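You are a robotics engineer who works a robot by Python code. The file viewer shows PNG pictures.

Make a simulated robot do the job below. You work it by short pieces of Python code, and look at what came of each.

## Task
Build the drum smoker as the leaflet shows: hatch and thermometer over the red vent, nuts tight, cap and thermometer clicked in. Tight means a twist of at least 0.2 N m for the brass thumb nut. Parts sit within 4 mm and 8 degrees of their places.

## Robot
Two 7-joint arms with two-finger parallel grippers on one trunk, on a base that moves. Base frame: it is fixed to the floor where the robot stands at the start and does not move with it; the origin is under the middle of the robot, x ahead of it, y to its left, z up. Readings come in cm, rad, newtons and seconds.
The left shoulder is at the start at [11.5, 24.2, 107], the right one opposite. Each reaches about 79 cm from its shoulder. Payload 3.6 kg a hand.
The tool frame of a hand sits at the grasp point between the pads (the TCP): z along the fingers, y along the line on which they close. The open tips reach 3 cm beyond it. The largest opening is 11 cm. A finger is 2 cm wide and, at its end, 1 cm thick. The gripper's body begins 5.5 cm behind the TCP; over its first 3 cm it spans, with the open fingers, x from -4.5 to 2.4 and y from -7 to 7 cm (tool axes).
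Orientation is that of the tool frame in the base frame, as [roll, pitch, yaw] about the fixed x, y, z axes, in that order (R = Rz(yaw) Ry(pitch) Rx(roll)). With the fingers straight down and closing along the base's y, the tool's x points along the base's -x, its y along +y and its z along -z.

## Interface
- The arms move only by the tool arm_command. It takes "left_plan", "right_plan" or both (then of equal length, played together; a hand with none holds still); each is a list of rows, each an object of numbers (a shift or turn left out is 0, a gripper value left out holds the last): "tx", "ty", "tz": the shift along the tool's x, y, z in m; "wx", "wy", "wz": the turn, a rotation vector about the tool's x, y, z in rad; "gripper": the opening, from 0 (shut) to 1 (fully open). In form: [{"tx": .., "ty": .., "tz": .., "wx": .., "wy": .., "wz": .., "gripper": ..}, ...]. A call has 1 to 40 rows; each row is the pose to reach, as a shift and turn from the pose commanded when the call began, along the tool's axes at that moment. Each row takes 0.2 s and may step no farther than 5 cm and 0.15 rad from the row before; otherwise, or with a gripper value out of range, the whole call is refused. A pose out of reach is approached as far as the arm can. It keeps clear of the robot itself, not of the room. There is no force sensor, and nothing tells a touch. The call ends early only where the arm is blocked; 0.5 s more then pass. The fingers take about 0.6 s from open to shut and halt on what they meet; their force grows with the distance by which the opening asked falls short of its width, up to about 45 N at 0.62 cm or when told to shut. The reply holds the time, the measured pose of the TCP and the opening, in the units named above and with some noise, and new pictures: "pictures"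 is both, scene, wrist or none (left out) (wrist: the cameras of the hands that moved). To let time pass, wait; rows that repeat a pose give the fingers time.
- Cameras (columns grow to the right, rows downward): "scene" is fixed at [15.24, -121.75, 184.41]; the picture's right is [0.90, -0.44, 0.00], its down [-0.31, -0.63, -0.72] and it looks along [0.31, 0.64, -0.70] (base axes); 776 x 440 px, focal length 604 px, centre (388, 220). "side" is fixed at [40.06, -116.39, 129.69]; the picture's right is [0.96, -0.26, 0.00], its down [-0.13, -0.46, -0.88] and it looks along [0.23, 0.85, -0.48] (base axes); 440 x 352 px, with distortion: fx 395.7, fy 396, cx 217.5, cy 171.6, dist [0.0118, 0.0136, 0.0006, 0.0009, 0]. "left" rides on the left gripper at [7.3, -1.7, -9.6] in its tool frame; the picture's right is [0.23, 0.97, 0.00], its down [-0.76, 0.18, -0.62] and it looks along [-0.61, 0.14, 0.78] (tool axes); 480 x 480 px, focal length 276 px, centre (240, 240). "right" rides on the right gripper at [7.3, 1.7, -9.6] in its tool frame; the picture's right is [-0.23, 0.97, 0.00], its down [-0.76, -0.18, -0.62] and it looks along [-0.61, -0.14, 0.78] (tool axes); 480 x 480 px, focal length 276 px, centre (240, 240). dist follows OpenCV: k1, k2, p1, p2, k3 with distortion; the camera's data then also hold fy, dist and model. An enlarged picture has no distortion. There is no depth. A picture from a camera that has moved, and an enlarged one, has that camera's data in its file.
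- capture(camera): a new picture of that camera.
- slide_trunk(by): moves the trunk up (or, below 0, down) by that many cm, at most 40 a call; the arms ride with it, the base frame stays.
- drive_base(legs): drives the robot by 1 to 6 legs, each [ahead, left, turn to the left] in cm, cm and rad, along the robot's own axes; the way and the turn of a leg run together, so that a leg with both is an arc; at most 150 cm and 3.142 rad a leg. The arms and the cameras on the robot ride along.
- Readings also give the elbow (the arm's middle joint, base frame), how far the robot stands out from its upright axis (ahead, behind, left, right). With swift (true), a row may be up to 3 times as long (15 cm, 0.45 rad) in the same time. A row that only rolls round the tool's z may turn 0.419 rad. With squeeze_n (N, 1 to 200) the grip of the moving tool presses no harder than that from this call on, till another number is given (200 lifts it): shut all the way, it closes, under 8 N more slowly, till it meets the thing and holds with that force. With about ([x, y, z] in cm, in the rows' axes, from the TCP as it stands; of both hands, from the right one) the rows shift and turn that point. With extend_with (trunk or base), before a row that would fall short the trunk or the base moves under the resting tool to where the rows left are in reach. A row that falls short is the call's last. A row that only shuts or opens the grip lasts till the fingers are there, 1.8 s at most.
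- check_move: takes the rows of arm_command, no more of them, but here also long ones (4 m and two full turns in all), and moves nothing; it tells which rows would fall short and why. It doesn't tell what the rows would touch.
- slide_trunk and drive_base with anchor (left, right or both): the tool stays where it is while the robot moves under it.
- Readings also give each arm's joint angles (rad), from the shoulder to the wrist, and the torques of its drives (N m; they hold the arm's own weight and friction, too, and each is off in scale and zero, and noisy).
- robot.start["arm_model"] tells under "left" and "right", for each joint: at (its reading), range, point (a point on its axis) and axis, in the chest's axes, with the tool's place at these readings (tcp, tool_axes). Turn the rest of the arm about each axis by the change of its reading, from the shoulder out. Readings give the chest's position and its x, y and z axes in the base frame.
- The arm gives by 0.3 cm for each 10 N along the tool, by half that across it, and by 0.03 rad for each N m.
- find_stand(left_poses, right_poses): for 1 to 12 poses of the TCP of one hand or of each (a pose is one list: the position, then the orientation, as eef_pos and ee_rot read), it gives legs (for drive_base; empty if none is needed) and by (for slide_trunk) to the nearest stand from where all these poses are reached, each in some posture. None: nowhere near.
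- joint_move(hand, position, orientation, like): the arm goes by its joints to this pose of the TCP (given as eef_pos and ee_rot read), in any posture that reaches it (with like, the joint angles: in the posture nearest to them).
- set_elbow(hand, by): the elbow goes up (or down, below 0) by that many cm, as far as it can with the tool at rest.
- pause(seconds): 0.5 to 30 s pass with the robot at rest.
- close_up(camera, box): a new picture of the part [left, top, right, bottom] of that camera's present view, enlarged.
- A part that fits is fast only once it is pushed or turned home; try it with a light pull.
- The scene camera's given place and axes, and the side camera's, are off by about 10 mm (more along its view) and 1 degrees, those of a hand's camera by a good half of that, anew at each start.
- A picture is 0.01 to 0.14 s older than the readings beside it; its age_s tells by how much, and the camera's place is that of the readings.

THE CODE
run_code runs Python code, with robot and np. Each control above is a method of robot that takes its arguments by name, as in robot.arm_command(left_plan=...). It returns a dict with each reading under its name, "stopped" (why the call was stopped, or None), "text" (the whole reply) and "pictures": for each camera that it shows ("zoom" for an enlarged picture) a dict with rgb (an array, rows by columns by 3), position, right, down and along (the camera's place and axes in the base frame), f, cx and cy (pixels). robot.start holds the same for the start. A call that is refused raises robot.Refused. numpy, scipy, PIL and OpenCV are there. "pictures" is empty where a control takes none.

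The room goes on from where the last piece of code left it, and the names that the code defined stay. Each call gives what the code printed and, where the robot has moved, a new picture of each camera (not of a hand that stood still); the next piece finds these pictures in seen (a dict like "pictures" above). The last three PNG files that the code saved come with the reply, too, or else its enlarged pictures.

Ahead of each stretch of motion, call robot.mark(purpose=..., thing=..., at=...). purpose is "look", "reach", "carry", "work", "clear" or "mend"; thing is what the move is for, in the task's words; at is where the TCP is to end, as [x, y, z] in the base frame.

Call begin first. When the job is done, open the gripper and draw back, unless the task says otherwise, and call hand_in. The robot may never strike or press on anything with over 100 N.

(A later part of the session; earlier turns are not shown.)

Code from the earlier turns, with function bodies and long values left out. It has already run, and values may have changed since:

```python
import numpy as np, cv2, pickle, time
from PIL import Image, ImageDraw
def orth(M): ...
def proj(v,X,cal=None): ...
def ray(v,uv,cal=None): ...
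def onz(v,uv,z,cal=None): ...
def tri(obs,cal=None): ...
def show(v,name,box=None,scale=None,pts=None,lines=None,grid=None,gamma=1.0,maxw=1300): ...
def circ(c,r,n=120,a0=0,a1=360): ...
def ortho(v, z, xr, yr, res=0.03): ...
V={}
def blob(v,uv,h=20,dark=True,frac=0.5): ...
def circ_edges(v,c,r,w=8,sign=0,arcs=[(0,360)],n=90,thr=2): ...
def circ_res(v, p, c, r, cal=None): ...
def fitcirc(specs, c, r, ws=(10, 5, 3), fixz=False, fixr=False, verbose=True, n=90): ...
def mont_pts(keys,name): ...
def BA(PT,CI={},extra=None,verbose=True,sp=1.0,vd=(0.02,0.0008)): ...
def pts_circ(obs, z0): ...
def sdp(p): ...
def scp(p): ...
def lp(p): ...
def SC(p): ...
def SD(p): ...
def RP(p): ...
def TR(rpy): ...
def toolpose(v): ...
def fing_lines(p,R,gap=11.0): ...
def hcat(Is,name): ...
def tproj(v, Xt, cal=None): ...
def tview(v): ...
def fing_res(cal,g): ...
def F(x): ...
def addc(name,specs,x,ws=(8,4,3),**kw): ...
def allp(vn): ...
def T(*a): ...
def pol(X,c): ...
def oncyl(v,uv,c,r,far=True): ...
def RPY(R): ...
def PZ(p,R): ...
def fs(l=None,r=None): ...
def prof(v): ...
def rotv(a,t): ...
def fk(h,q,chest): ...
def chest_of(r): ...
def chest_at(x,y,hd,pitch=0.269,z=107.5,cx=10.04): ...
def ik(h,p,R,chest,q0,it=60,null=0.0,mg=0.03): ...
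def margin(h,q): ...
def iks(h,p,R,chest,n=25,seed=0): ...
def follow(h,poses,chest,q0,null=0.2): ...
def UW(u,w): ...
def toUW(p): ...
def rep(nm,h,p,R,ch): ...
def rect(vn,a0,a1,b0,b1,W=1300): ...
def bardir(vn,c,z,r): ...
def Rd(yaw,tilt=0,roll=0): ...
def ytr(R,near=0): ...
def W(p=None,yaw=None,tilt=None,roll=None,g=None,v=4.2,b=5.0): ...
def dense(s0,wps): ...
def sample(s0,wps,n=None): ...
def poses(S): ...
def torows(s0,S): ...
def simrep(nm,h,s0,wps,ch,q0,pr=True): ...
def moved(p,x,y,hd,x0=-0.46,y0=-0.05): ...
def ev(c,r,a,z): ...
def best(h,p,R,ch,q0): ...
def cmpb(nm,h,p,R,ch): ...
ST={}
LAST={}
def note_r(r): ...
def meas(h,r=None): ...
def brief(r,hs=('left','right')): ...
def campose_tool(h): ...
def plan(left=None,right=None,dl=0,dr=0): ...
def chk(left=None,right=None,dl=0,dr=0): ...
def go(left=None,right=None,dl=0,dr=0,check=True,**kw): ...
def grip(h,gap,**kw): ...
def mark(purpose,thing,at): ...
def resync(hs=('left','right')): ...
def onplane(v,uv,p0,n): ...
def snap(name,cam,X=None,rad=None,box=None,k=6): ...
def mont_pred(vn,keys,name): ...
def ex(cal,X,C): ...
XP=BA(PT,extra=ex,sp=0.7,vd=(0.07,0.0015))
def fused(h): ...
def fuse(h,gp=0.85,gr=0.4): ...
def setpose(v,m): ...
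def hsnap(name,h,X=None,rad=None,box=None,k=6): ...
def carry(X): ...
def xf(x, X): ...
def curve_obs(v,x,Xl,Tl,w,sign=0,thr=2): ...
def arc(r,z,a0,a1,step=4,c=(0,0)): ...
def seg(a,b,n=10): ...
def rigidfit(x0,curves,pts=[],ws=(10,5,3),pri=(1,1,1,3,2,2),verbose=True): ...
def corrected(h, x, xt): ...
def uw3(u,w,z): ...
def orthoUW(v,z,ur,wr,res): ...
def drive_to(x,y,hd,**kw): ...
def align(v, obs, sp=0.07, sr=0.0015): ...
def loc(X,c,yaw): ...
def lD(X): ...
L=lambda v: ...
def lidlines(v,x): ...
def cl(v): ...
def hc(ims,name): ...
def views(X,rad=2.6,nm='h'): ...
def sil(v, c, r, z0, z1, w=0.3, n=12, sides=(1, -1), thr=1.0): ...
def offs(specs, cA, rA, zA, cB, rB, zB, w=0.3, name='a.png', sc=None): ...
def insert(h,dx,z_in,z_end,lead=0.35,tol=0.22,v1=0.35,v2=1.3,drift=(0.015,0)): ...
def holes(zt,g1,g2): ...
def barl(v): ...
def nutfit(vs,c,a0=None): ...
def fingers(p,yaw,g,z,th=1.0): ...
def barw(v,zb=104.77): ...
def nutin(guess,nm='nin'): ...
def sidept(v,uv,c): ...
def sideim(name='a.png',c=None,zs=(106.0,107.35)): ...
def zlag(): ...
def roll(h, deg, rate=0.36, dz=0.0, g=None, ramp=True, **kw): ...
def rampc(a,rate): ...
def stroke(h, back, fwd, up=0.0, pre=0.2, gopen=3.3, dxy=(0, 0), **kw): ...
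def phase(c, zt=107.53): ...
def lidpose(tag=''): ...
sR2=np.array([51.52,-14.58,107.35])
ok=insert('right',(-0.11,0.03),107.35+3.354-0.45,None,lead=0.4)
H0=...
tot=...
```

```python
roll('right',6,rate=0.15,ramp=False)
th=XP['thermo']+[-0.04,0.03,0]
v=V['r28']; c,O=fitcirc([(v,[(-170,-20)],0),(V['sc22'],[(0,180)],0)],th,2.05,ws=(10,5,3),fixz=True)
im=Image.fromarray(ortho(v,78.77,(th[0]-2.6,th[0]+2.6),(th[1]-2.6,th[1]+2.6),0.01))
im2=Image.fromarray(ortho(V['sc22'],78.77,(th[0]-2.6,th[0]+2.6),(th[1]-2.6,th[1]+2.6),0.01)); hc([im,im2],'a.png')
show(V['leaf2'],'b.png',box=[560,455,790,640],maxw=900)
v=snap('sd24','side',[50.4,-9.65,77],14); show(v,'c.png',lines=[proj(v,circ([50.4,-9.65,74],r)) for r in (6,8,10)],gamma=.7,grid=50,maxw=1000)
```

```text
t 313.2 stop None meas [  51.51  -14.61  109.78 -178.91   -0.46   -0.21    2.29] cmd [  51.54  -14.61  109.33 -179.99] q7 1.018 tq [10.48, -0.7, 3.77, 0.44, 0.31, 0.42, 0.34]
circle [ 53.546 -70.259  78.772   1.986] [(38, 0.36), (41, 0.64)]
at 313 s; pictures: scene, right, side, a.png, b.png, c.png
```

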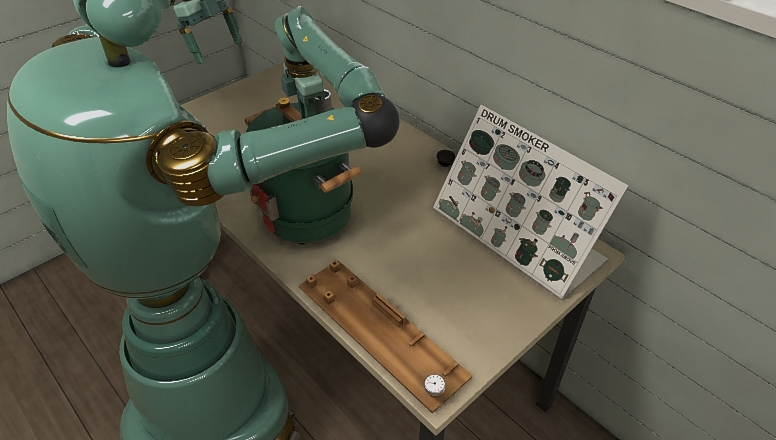

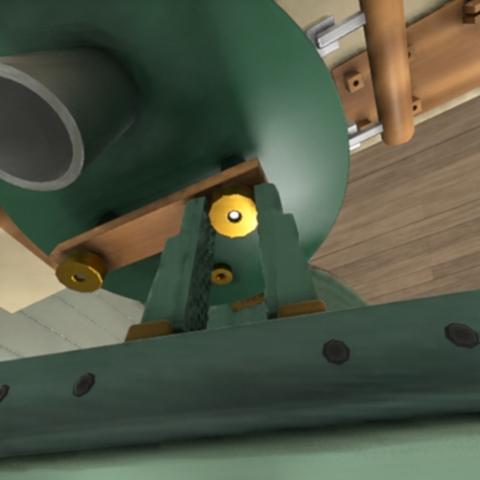

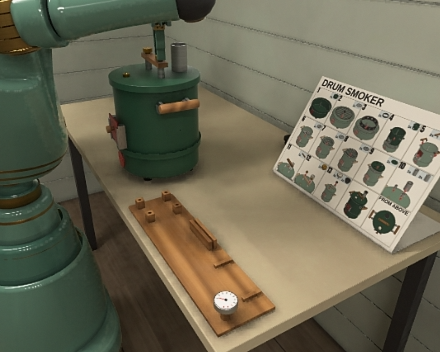

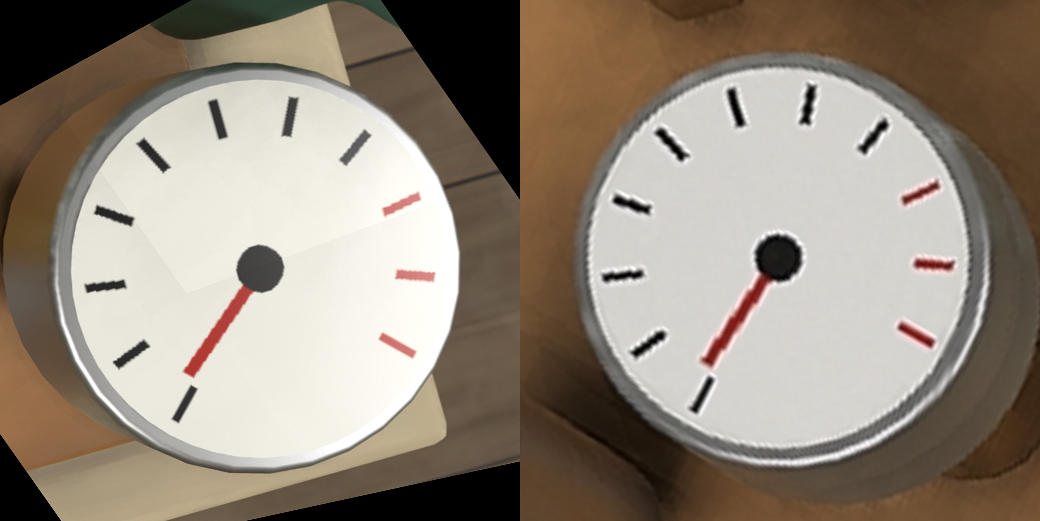

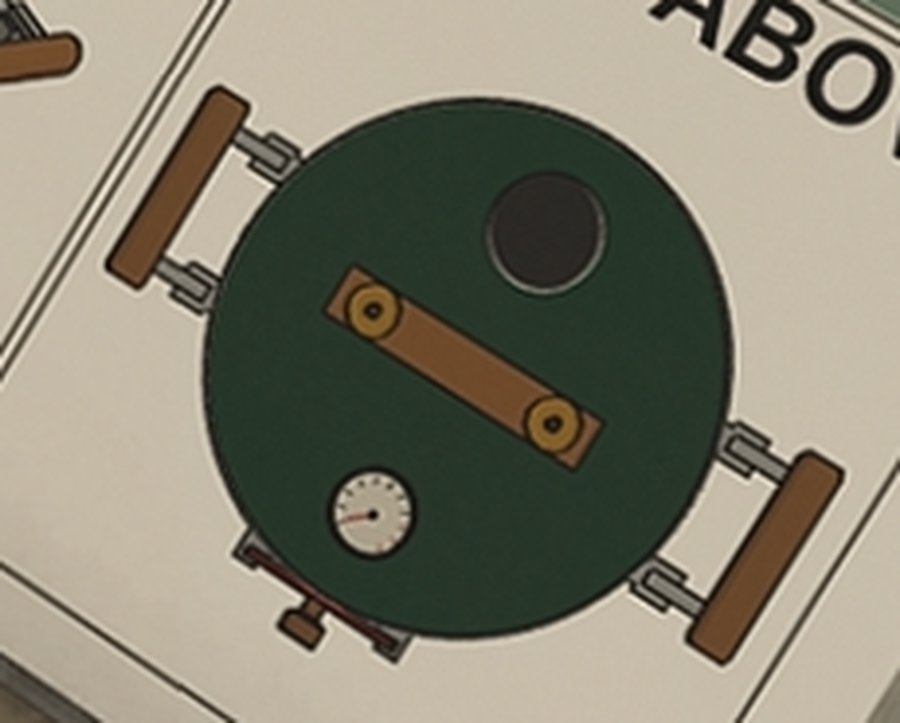

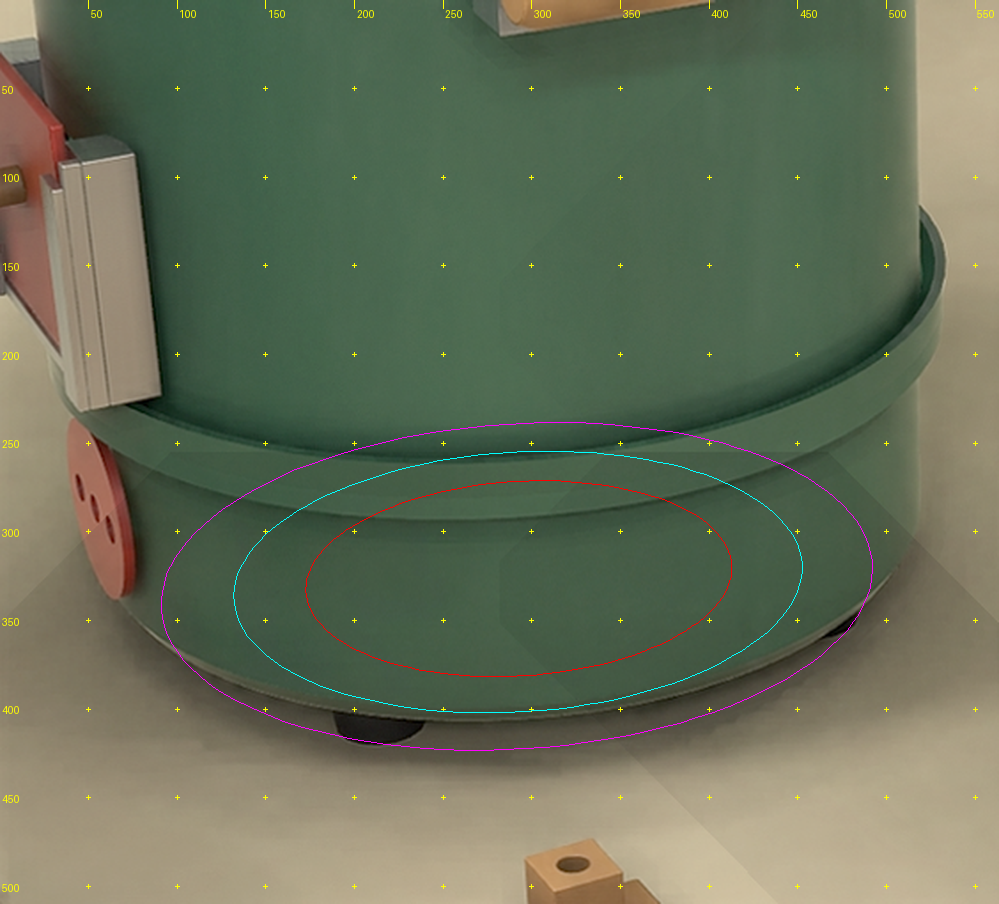

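```python
s0=ST['right'].copy(); s0[6]=3.7
th=np.array([53.6,-70.25,78.77]); tg=[th[0],th[1]+0.04,80.3]
wr=[W([s0[0],s0[1],113.5],v=3,b=2.5),W([54,-41,110.5],-125,0,0,g=4.6,b=9),W([tg[0],tg[1],88.5],-70,0,0,g=5.8,b=4),W(tg,v=2.0)]
S=sample(s0,wr); print(np.round(S[:10,[0,1,2,3]],1).tolist())
mark('clear','brass thumb nut',[s0[0],s0[1],113.5])
grip('right',3.7)
mark('reach','thermometer',tg)
go(right=wr); m=fuse('right')
v=hsnap('r34','right',th,3); c,O=fitcirc([(v,None,0)],th,1.88,ws=(20,8,4),fixz=True); print('tool',Rd(*v['tool'][3:6]).T@(c[:3]-v['tool'][:3]))
show(v,'a.png',lines=[proj(v,circ(c[:3],c[3])),proj(v,circ(c[:3],2.1))],maxw=700)
x=lidpose(); snap('sd25','side',[50.4,-9.65,104],9); snap('sc25','scene',[50.4,-9.65,104],9)
hc([show(V[k],None,lines=lidlines(V[k],x),gamma=.75,grid=50,scale=640/V[k]['rgb'].shape[1]) for k in ('sd25','sc25')],'b.png')
v=snap('sd26','side',th,4); show(v,'c.png',maxw=600)
```

```text
[[51.5, -14.6, 109.9, -180.0], [51.5, -14.6, 111.4, -180.0], [51.7, -16.0, 113.2, -177.2], [51.9, -18.7, 113.0, -171.5], [52.2, -22.1, 112.6, -164.3], [52.6, -25.7, 112.2, -156.8], [52.9, -29.3, 111.8, -149.3], [53.2, -32.9, 111.4, -141.8], [53.5, -36.6, 110.8, -134.3], [53.8, -40.3, 109.6, -126.8]]
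t 314.0 stopped None base [10.57, -14.57, 0.274] chest [15.51, -13.51, 119.47] [0.1344, 0.0373, 0.9902] trunk [-31.0, 45.3]
  right meas [  51.47  -14.68  109.58 -179.94   -0.23    0.26    3.7 ] cmd [  51.54  -14.61  109.33 -179.99   -0.07   -0.01    3.7 ] 
     q [1.864, 0.578, -1.435, 2.047, -2.084, 2.117, 1.035] tq [13.58, -0.73, 5.67, -0.68, -0.21, -0.01, -0.09] elb [54.2, -42.65, 124.0]
  !! right joints allow a turn about the tool's z of [2.443, -4.014]
24 rows
t 319.2 stopped None base [10.58, -14.57, 0.274] chest [15.43, -13.49, 119.76] [0.1325, 0.0365, 0.9905] trunk [-31.0, 45.3]
  right meas [ 53.5  -70.08  80.23 -69.93  -0.06   0.03   5.81] cmd [ 53.6  -70.21  80.3  -70.     0.     0.     5.8 ] 
     q [1.85, 1.679, -2.4, 1.41, -1.737, 1.038, -2.229] tq [3.88, -1.69, 4.71, -0.08, -0.2, 0.05, -0.03] elb [31.05, -66.89, 117.39]
  !! right joints allow a turn about the tool's z of [5.236, -0.698]
right fused [ 53.52 -70.19  80.26 -69.98  -0.02  -0.01] diff [-0.08  0.02 -0.04  0.02 -0.02 -0.01]
circle [ 53.643 -70.21   78.77    1.943] [(69, 0.68)]
tool [-0.062  0.11   1.487]
fit [ 50.44   -9.839 101.836  12.087  -0.      0.   ] [(20, 0.9), (10, 0.1), (24, 0.1)] []
at 319 s; pictures: scene, right, side, a.png, b.png, c.png
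```

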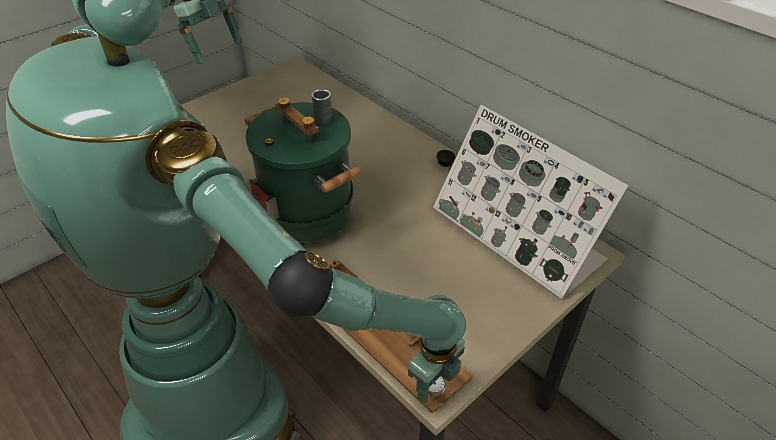

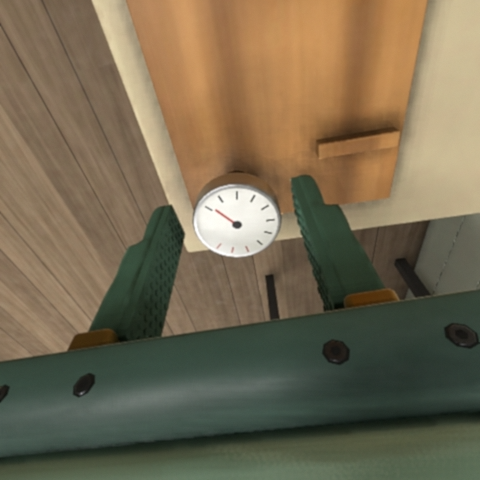

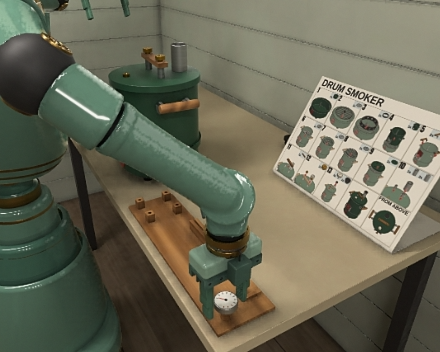

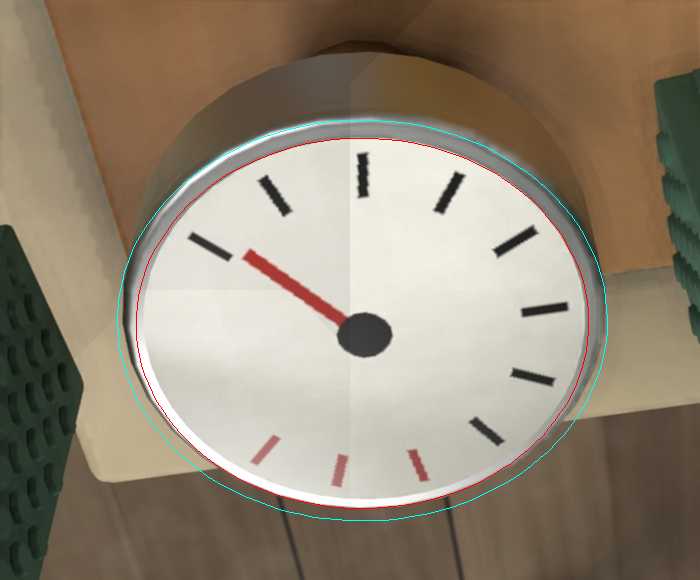

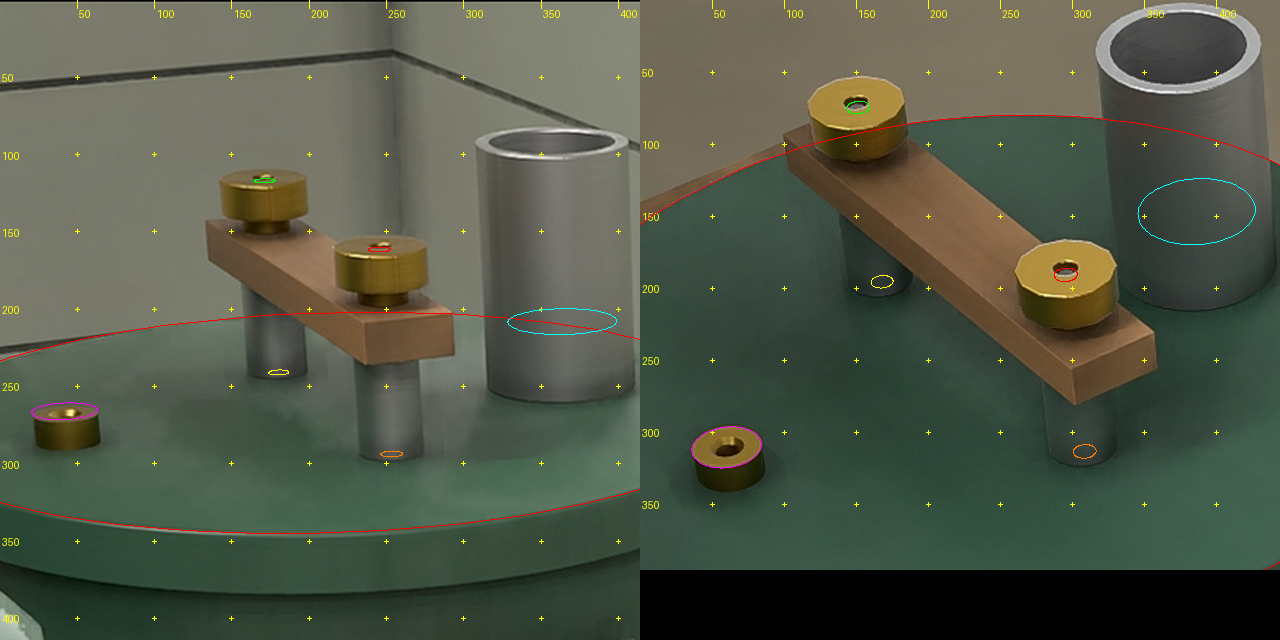

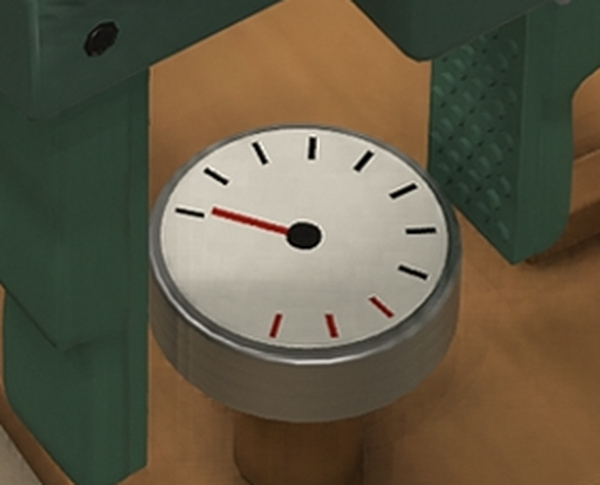

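```python
s0=ST['right'].copy(); d=Rd(*s0[3:6])@np.array([-0.04,0.10,0])
s1=s0.copy(); s1[:3]+=d; s1[6]=5.0
go(right=np.array([s1])); grip('right',0,squeeze_n=200); mg_=fused('right')
v=hsnap('r35','right',th,1.0); a=blob(v,proj(v,th),h=45); offt=Rd(*v['tool'][3:6]).T@(onz(v,a,78.8)-v['tool'][:3]); print(offt)
sk=np.array([42.83,-11.44,102.67]); yw=-73
tg=sk+[0,-0.05,0.6+5.55]; s0=ST['right']
wr=[W([s0[0],s0[1],89],v=2.5,b=4),W([48,-40,111.5],b=9),W([tg[0]+.3,tg[1]-3,111.8],yw,0,0,b=2.5),W(tg,v=1.8)]
S=sample(s0,wr); print(np.round(S[:,[0,1,2]],1).tolist())
mark('carry','thermometer',[tg[0],tg[1],105.4])
go(right=wr); m=fuse('right')
views(sk+[0,0,1.8],3.2)
hc([show(V[k],None,gamma=.75,grid=50,scale=640/V[k]['rgb'].shape[1]) for k in ('hl','hs')],'a.png'); show(V['hr'],'b.png',gamma=.75,grid=50,maxw=700)
```

```text
1 rows
t 320.0 stopped None base [10.58, -14.57, 0.274] chest [15.43, -13.48, 119.76] [0.1325, 0.0366, 0.9905] trunk [-31.0, 45.3]
  right meas [ 53.55 -70.08  80.24 -69.93  -0.06   0.03   5.01] cmd [ 53.64 -70.2   80.26 -69.99  -0.01  -0.     5.  ] 
     q [1.85, 1.677, -2.402, 1.408, -1.735, 1.038, -2.231] tq [3.67, -2.26, 4.79, -0.22, -0.1, 0.01, -0.11] elb [31.05, -66.89, 117.39]
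  !! right joints allow a turn about the tool's z of [5.236, -0.698]
t 321.1 stopped None base [10.58, -14.57, 0.274] chest [15.43, -13.48, 119.76] [0.1325, 0.0366, 0.9905] trunk [-31.2, 45.1]
  right meas [ 53.53 -70.14  80.32 -69.93  -0.06   0.03   4.  ] cmd [ 53.64 -70.2   80.26 -69.99  -0.01  -0.     0.  ] 
     q [1.848, 1.676, -2.4, 1.408, -1.735, 1.04, -2.229] tq [3.88, -1.64, 4.73, 0.18, -0.12, -0.04, -0.06] elb [31.1, -66.61, 117.5]
  !! right joints allow a turn about the tool's z of [5.236, -0.698]
[0.053 0.018 1.448]
[[53.6, -70.2, 80.9], [53.6, -70.2, 82.5], [53.6, -70.2, 84.9], [53.6, -69.8, 87.7], [53.2, -67.9, 90.6], [52.6, -64.7, 93.1], [52.0, -61.4, 95.6], [51.4, -58.1, 98.0], [50.8, -54.7, 100.5], [50.1, -51.4, 103.0], [49.5, -48.1, 105.5], [48.9, -44.7, 107.8], [48.2, -41.0, 109.7], [47.4, -37.0, 110.9], [46.7, -33.0, 111.5], [45.9, -28.8, 111.6], [45.1, -24.7, 111.7], [44.3, -20.7, 111.7], [43.7, -17.3, 111.8], [43.2, -14.5, 111.3], [43.0, -12.8, 110.1], [42.9, -11.9, 109.2], [42.8, -11.5, 108.8]]
23 rows
t 326.1 stopped None base [10.58, -14.57, 0.274] chest [15.27, -13.45, 119.97] [0.1308, 0.0363, 0.9907] trunk [-31.2, 45.1]
  right meas [ 42.87 -11.46 109.   -72.86   0.17  -0.03   4.  ] cmd [ 42.83 -11.49 108.82 -73.     0.     0.     0.  ] 
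     q [1.777, 0.387, -1.337, 2.203, -2.121, 2.169, -0.518] tq [12.93, 0.58, 5.58, 0.05, -0.14, -0.07, -0.08] elb [54.67, -36.88, 122.63]
  !! right joints allow a turn about the tool's z of [4.014, -2.618]
right fused [ 42.87 -11.48 108.9  -72.87   0.19  -0.03] diff [ 0.04  0.01  0.08  0.13  0.19 -0.03]
at 326 s; pictures: scene, right, side, a.png, b.png
```

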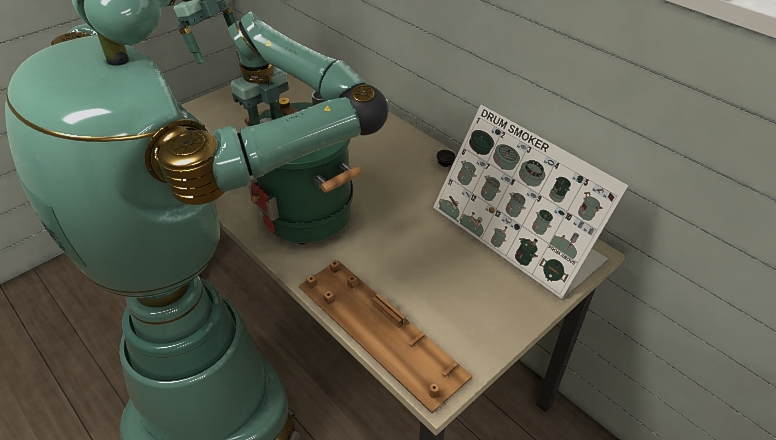

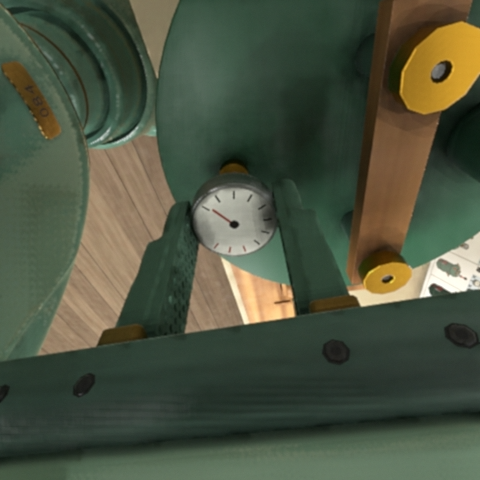

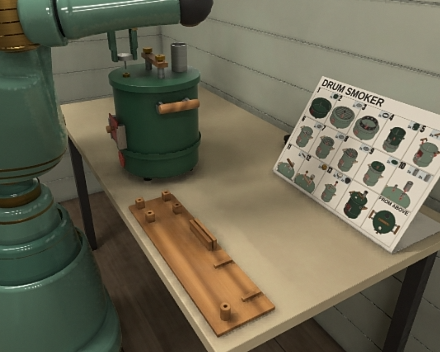

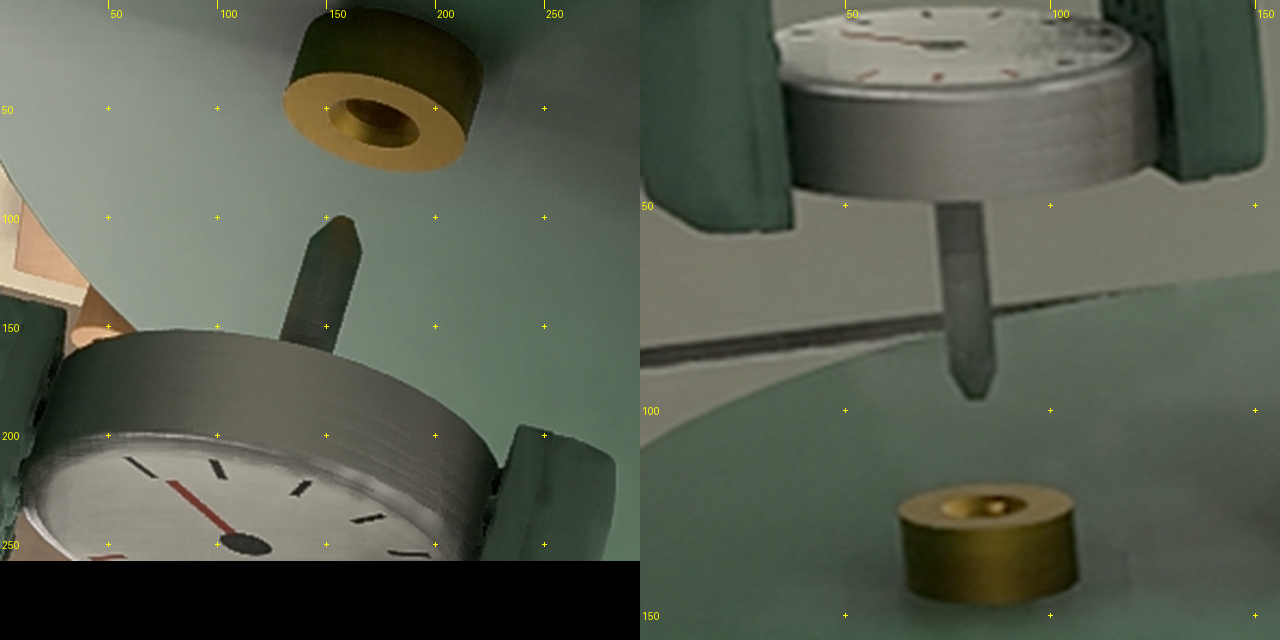

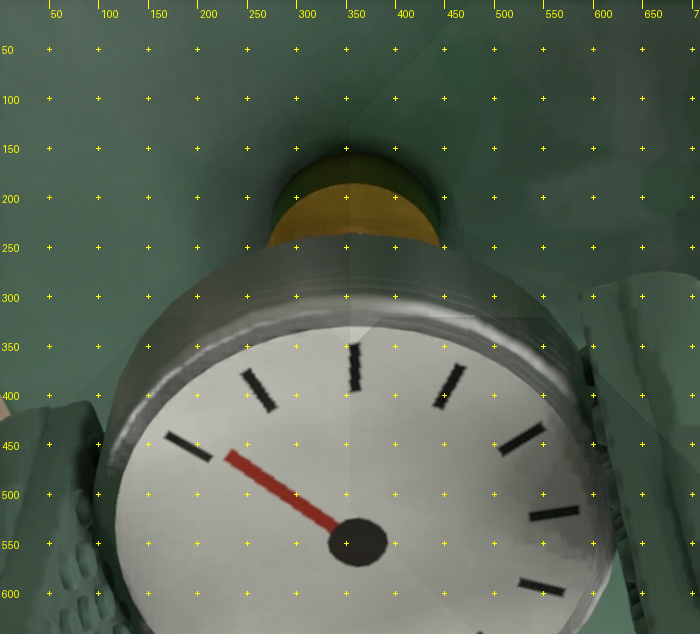

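```python
kl=640/V['hl']['rgb'].shape[1]; ks=640/V['hs']['rgb'].shape[1]
def tt(a,b): return tri([(V['hl'],(a[0]/kl,a[1]/kl)),(V['hs'],((b[0]-640)/ks,b[1]/ks))])
for nm,a,b in [('tip',(342,220),(975,399)),('sock',(375,122),(986,506)),('hub',(246,544),(944,45))]:
    X,e=tt(a,b); print(nm,X,e, 'side only',sidept(V['hs'],((b[0]-640)/ks,b[1]/ks),sk))
print('dial bottom',sidept(V['hs'],((958-640)/ks,172/ks),sk))
m=(m+fused('right')+fused('right'))/3; v=V['hr']; setpose(v,m)
c3,O=fitcirc([(v,[(yw+115,yw+245)],0)],sk,0.9,ws=(10,5,3),fixz=True,fixr=True); print(m, m[:3]+Rd(*m[3:6])@np.array([offt[0],offt[1],5.1]))
```

```text
tip [ 42.824 -11.61  103.807] [0.001 0.001] side only [ 42.829 -11.44  103.765]
sock [ 42.823 -11.535 102.661] [0.004 0.004] side only [ 42.83  -11.44  102.638]
hub [ 42.878 -11.577 107.436] [0.001 0.001] side only [ 42.882 -11.442 107.408]
dial bottom [ 42.892 -11.442 106.114]
circle [ 42.813 -11.435 102.67    0.9  ] [(33, 0.04)]
[ 42.871 -11.482 108.904 -72.868   0.193  -0.03 ] [ 42.875 -11.443 103.804]
at 326 s; pictures: none, as the robot has not moved
```

```python
ok=insert('right',(0.01,0.04),106.9,None,lead=0.7,v1=0.6)
if ok:
    s=ST['right'][:3]; mark('work','thermometer',[s[0],s[1],105.4])
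    go(right=[W([s[0]+0.02,s[1],105.0],v=0.4)]); m,lg=zlag(); print(np.round(m,2),'lag',round(lg,2))
def thview(name='a.png'):
    vs=snap('hs','side',sk+[0,0,.6],3.0); vl=hsnap('hl','left',sk+[0,0,.6],3.0)
    hc([show(v,None,gamma=.7,grid=50,scale=640/v['rgb'].shape[1],lines=[proj(v,circ([42.83,-11.47,102.66],.9)),proj(v,circ([42.83,-11.47,102.66],2.08))]) for v in (vl,vs)],name)
thview()
```

```text
4 rows
t 327.3 stopped None base [10.58, -14.57, 0.274] chest [15.26, -13.42, 119.97] [0.1307, 0.0366, 0.9907] trunk [-31.2, 45.1]
  right meas [ 42.89 -11.46 107.17 -72.91  -0.    -0.03   4.  ] cmd [ 42.87 -11.44 106.9  -72.95   0.08  -0.01   0.  ] 
     q [1.738, 0.396, -1.37, 2.222, -2.155, 2.135, -0.497] tq [11.96, 0.64, 4.7, 0.11, -0.09, 0.26, -0.07] elb [55.0, -37.33, 121.54]
  !! right joints allow a turn about the tool's z of [4.014, -2.618]
entered [ 42.85 -11.46 107.02 -72.92   0.04  -0.03] lag 0.12
5 rows
t 328.5 stopped None base [10.58, -14.57, 0.274] chest [15.13, -13.48, 120.04] [0.1299, 0.036, 0.9909] trunk [-31.2, 45.1]
  right meas [ 42.76 -11.36 105.68 -72.91   0.11   0.32   4.  ] cmd [ 42.89 -11.44 105.   -72.95   0.08  -0.01   0.  ] 
     q [1.712, 0.396, -1.4, 2.227, -2.185, 2.112, -0.483] tq [9.0, -0.02, 1.36, 0.83, -0.16, -0.22, -0.03] elb [54.95, -37.24, 120.32]
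  !! right joints allow a turn about the tool's z of [4.014, -2.618]
[ 42.77 -11.39 105.58 -72.91   0.13   0.21] lag 0.58
at 328 s; pictures: scene, right, side, a.png
```

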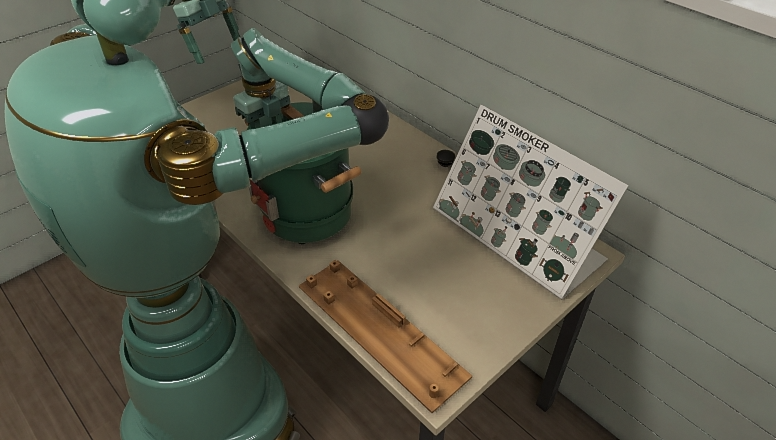

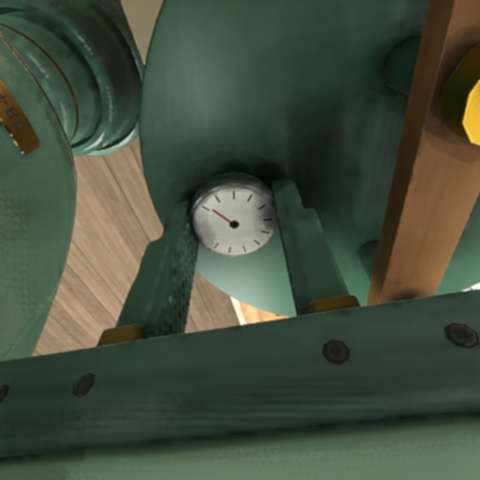

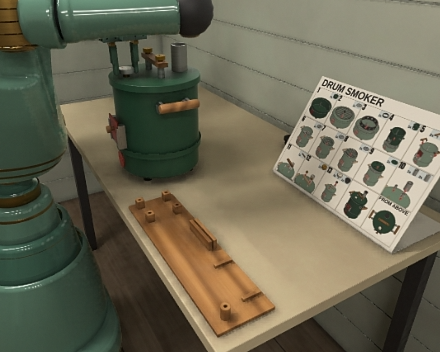

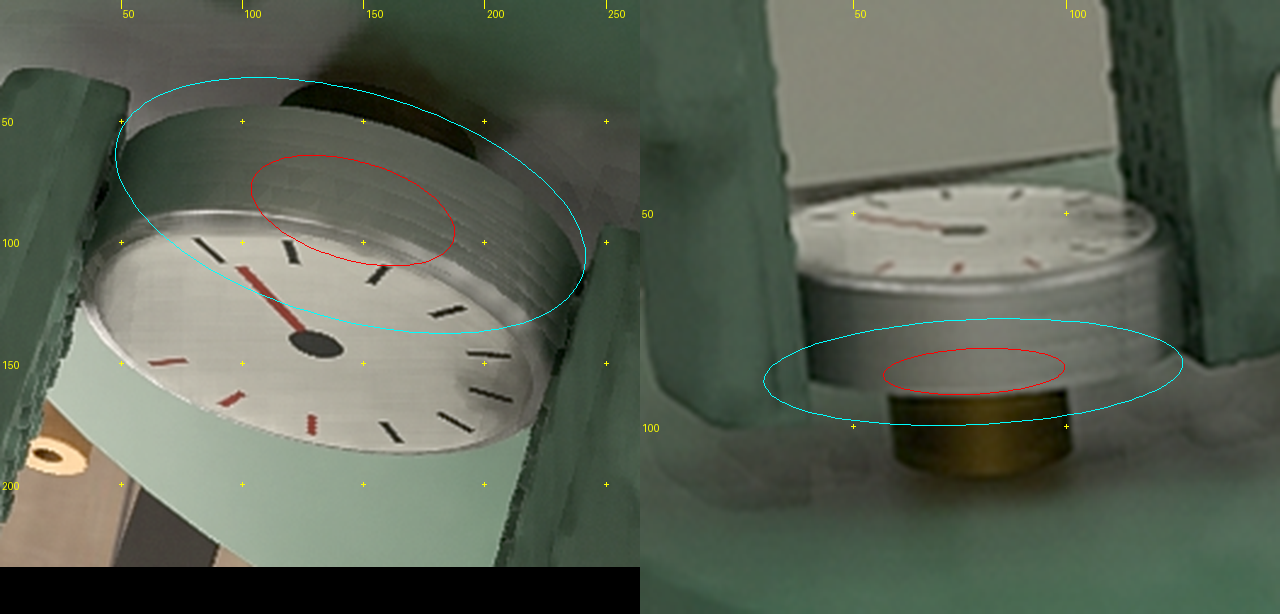

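```python
for i in range(3):
    s=ST['right'][:3]; go(right=[W([s[0]+0.02,s[1],s[2]-0.3],v=0.3)]); m,lg=zlag(); print(np.round(m,2),'lag',round(lg,2))
    if m[2]<105.38: break
thview()
```

```text
2 rows
t 329.1 stopped None base [10.58, -14.57, 0.274] chest [15.13, -13.49, 120.03] [0.1299, 0.0359, 0.9909] trunk [-31.2, 45.1]
  right meas [ 42.75 -11.37 105.68 -72.91   0.11   0.44   4.  ] cmd [ 42.91 -11.44 104.7  -72.95   0.08  -0.01   0.  ] 
     q [1.714, 0.396, -1.4, 2.229, -2.185, 2.11, -0.482] tq [7.4, -0.56, -0.49, 0.63, -0.4, -0.36, -0.05] elb [54.95, -37.24, 120.32]
  !! right joints allow a turn about the tool's z of [3.84, -2.618]
[ 42.76 -11.39 105.58 -72.92   0.12   0.31] lag 0.88
2 rows
t 329.8 stopped None base [10.58, -14.57, 0.274] chest [15.08, -13.5, 119.94] [0.1291, 0.0361, 0.991] trunk [-31.2, 45.1]
  right meas [ 42.75 -11.36 105.66 -72.74   0.11   0.21   4.  ] cmd [ 42.93 -11.44 104.4  -72.95   0.08  -0.01   0.  ] 
     q [1.712, 0.398, -1.401, 2.227, -2.183, 2.108, -0.485] tq [5.03, 0.5, -2.39, 0.69, -0.54, -0.44, -0.03] elb [55.04, -37.39, 120.53]
  !! right joints allow a turn about the tool's z of [3.84, -2.618]
[ 42.76 -11.39 105.56 -72.79   0.1    0.16] lag 1.16
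2 rows
t 330.5 stopped None base [10.58, -14.57, 0.274] chest [15.06, -13.52, 119.94] [0.129, 0.0359, 0.991] trunk [-31.2, 45.1]
  right meas [ 42.73 -11.36 105.41 -72.63  -0.     0.21   3.99] cmd [ 42.95 -11.44 104.1  -72.95   0.08  -0.01   0.  ] 
     q [1.71, 0.4, -1.403, 2.229, -2.187, 2.103, -0.487] tq [3.38, 0.26, -3.84, 0.96, -0.69, -0.38, 0.08] elb [54.79, -37.33, 120.42]
  !! right joints allow a turn about the tool's z of [3.84, -2.618]
[ 42.74 -11.44 105.46 -72.63   0.04   0.21] lag 1.36
at 331 s; pictures: scene, side, a.png
```

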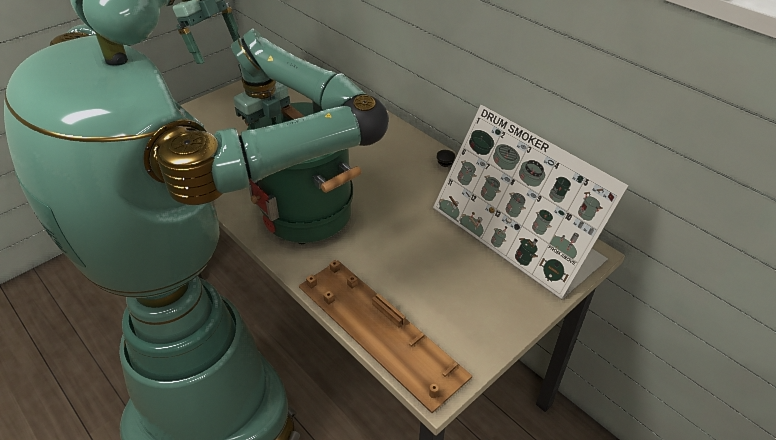

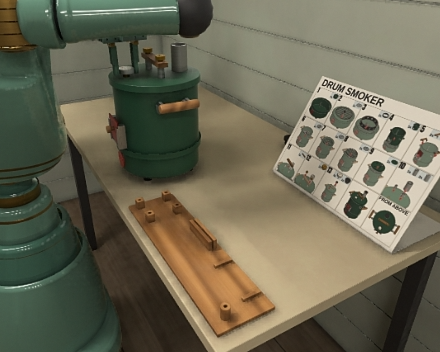

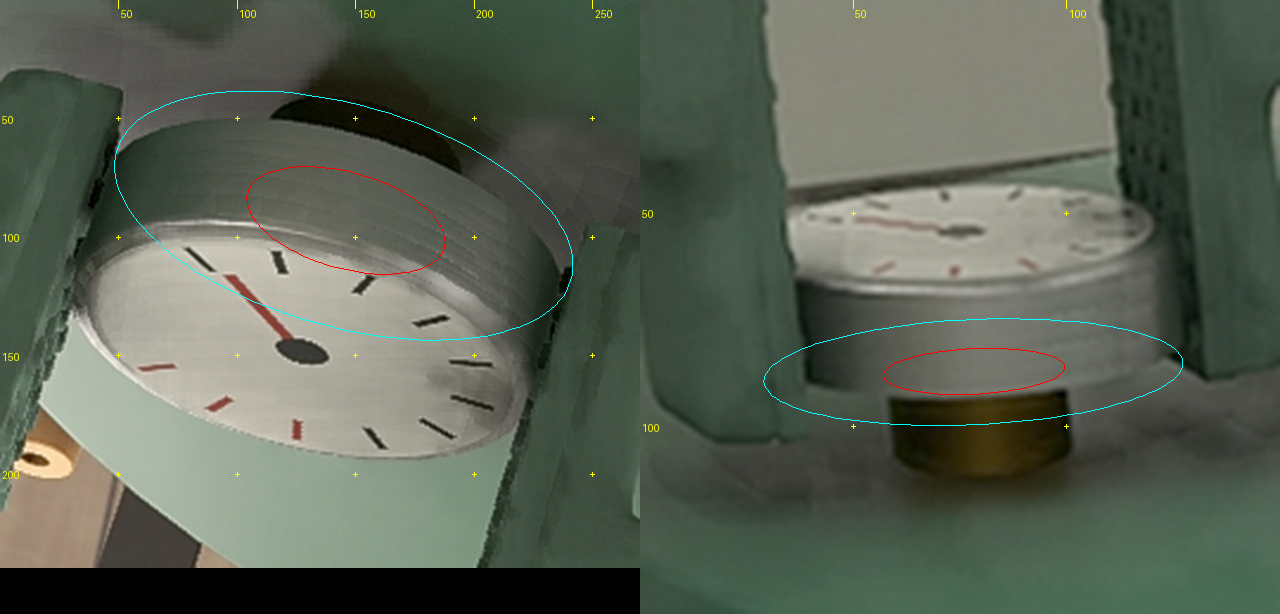

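```python
snap('sd27','side',[53.65,-70.27,76.5],3); snap('sc27','scene',[53.65,-70.27,76.5],3)
c,O=fitcirc([(V['sd27'],[(10,170)],0),(V['sc27'],[(10,170)],0)],[53.65,-70.26,77.3],0.9,ws=(10,5,3))
hc([show(V[k],None,gamma=.7,grid=20,scale=600/V[k]['rgb'].shape[1],lines=[proj(V[k],circ([53.65,-70.26,z],.9)) for z in (74.68,77.57,77.3)]) for k in ('sd27','sc27')],'a.png')
v=snap('leaf4','side',box=[335,190,375,240]); show(v,'b.png',maxw=900)
v=snap('leaf5','side',box=[325,165,360,195]); show(v,'c.png',maxw=900)
```

```text
circle [ 53.56  -70.26   77.367   0.85 ] [(40, 0.29), (40, 0.16)]
at 331 s; pictures: a.png, b.png, c.png
```

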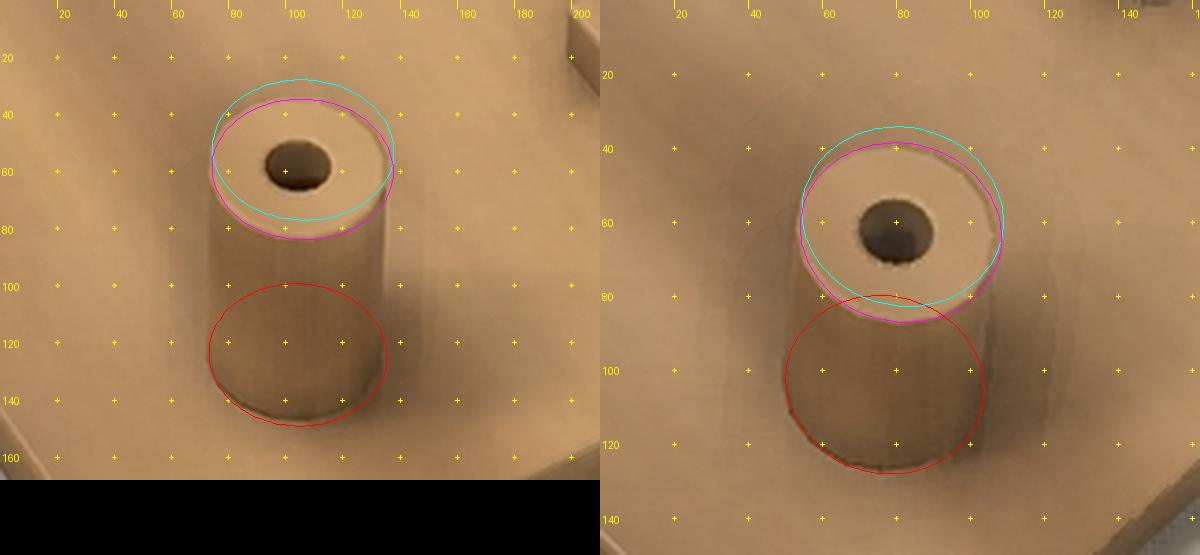

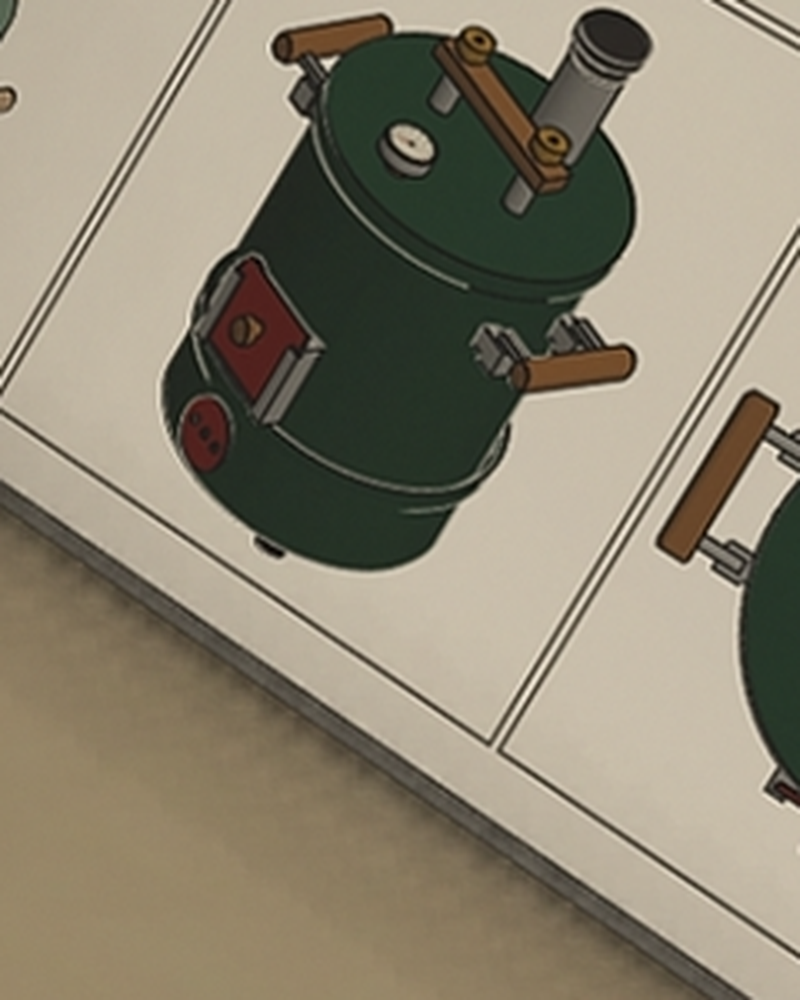

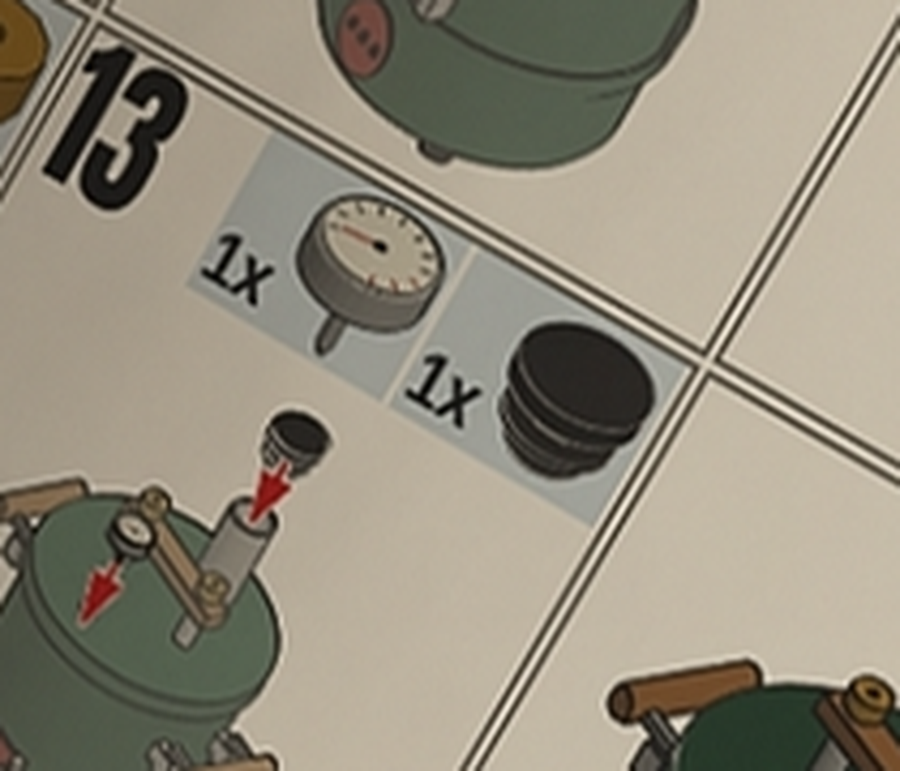

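```python
A0=snap('pa','side',sk+[0,0,-.3],5.0)
go(right=[W([42.82,-11.43,105.72],v=0.5)]); m,lg=zlag(); print(np.round(m,2),'lag',round(lg,2))
A1=snap('pb','side',sk+[0,0,-.3],5.0)
def shift(a,b,X,hw,hh):
    u=proj(a,X); x0,y0=int(u[0]-hw),int(u[1]-hh); f=lambda v:cv2.GaussianBlur(v['rgb'].astype(np.float32).mean(2),(0,0),0.8)
    T_=f(a)[y0:y0+2*hh,x0:x0+2*hw]; M=np.array([[1,0,x0],[0,1,y0]],np.float32)
    r_=cv2.matchTemplate(f(b)[max(0,y0-12):y0+2*hh+12,max(0,x0-6):x0+2*hw+6],T_,cv2.TM_CCOEFF_NORMED); iy,ix=np.unravel_index(r_.argmax(),r_.shape)
    M[0,2]=max(0,x0-6)+ix; M[1,2]=max(0,y0-12)+iy
    cc,M=cv2.findTransformECC(T_,f(b),M,cv2.MOTION_TRANSLATION,(3,50,1e-5),None,1)
    k=np.linalg.norm(proj(a,np.array(X)+[0,0,1])-u); return np.round([(M[0,2]-x0)/k,-(M[1,2]-y0)/k,cc],3)
print('dial',shift(A0,A1,np.array([42.83,-11.45,104.0]),28,10),'socket',shift(A0,A1,np.array([42.83,-11.45,101.85]),28,9))
hc([show(v,None,gamma=.7,grid=50,scale=640/v['rgb'].shape[1]) for v in (A0,A1)],'a.png')
```

```text
4 rows
t 331.8 stopped None base [10.58, -14.57, 0.274] chest [15.36, -13.42, 120.07] [0.1314, 0.0364, 0.9907] trunk [-31.2, 45.1]
  right meas [ 42.77 -11.52 105.7  -72.91   0.17   0.03   3.97] cmd [ 42.82 -11.43 105.72 -72.95   0.08  -0.01   0.  ] 
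     q [1.717, 0.394, -1.401, 2.231, -2.178, 2.108, -0.478] tq [14.24, -0.46, 6.83, -0.02, 0.02, 0.13, -0.03] elb [54.78, -37.27, 120.65]
  !! right joints allow a turn about the tool's z of [4.014, -2.618]
[ 42.79 -11.43 105.65 -72.9    0.23   0.01] lag -0.07
dial [0.004 0.129 0.894] socket [0.001 0.125 0.991]
at 332 s; pictures: scene, side, a.png
```

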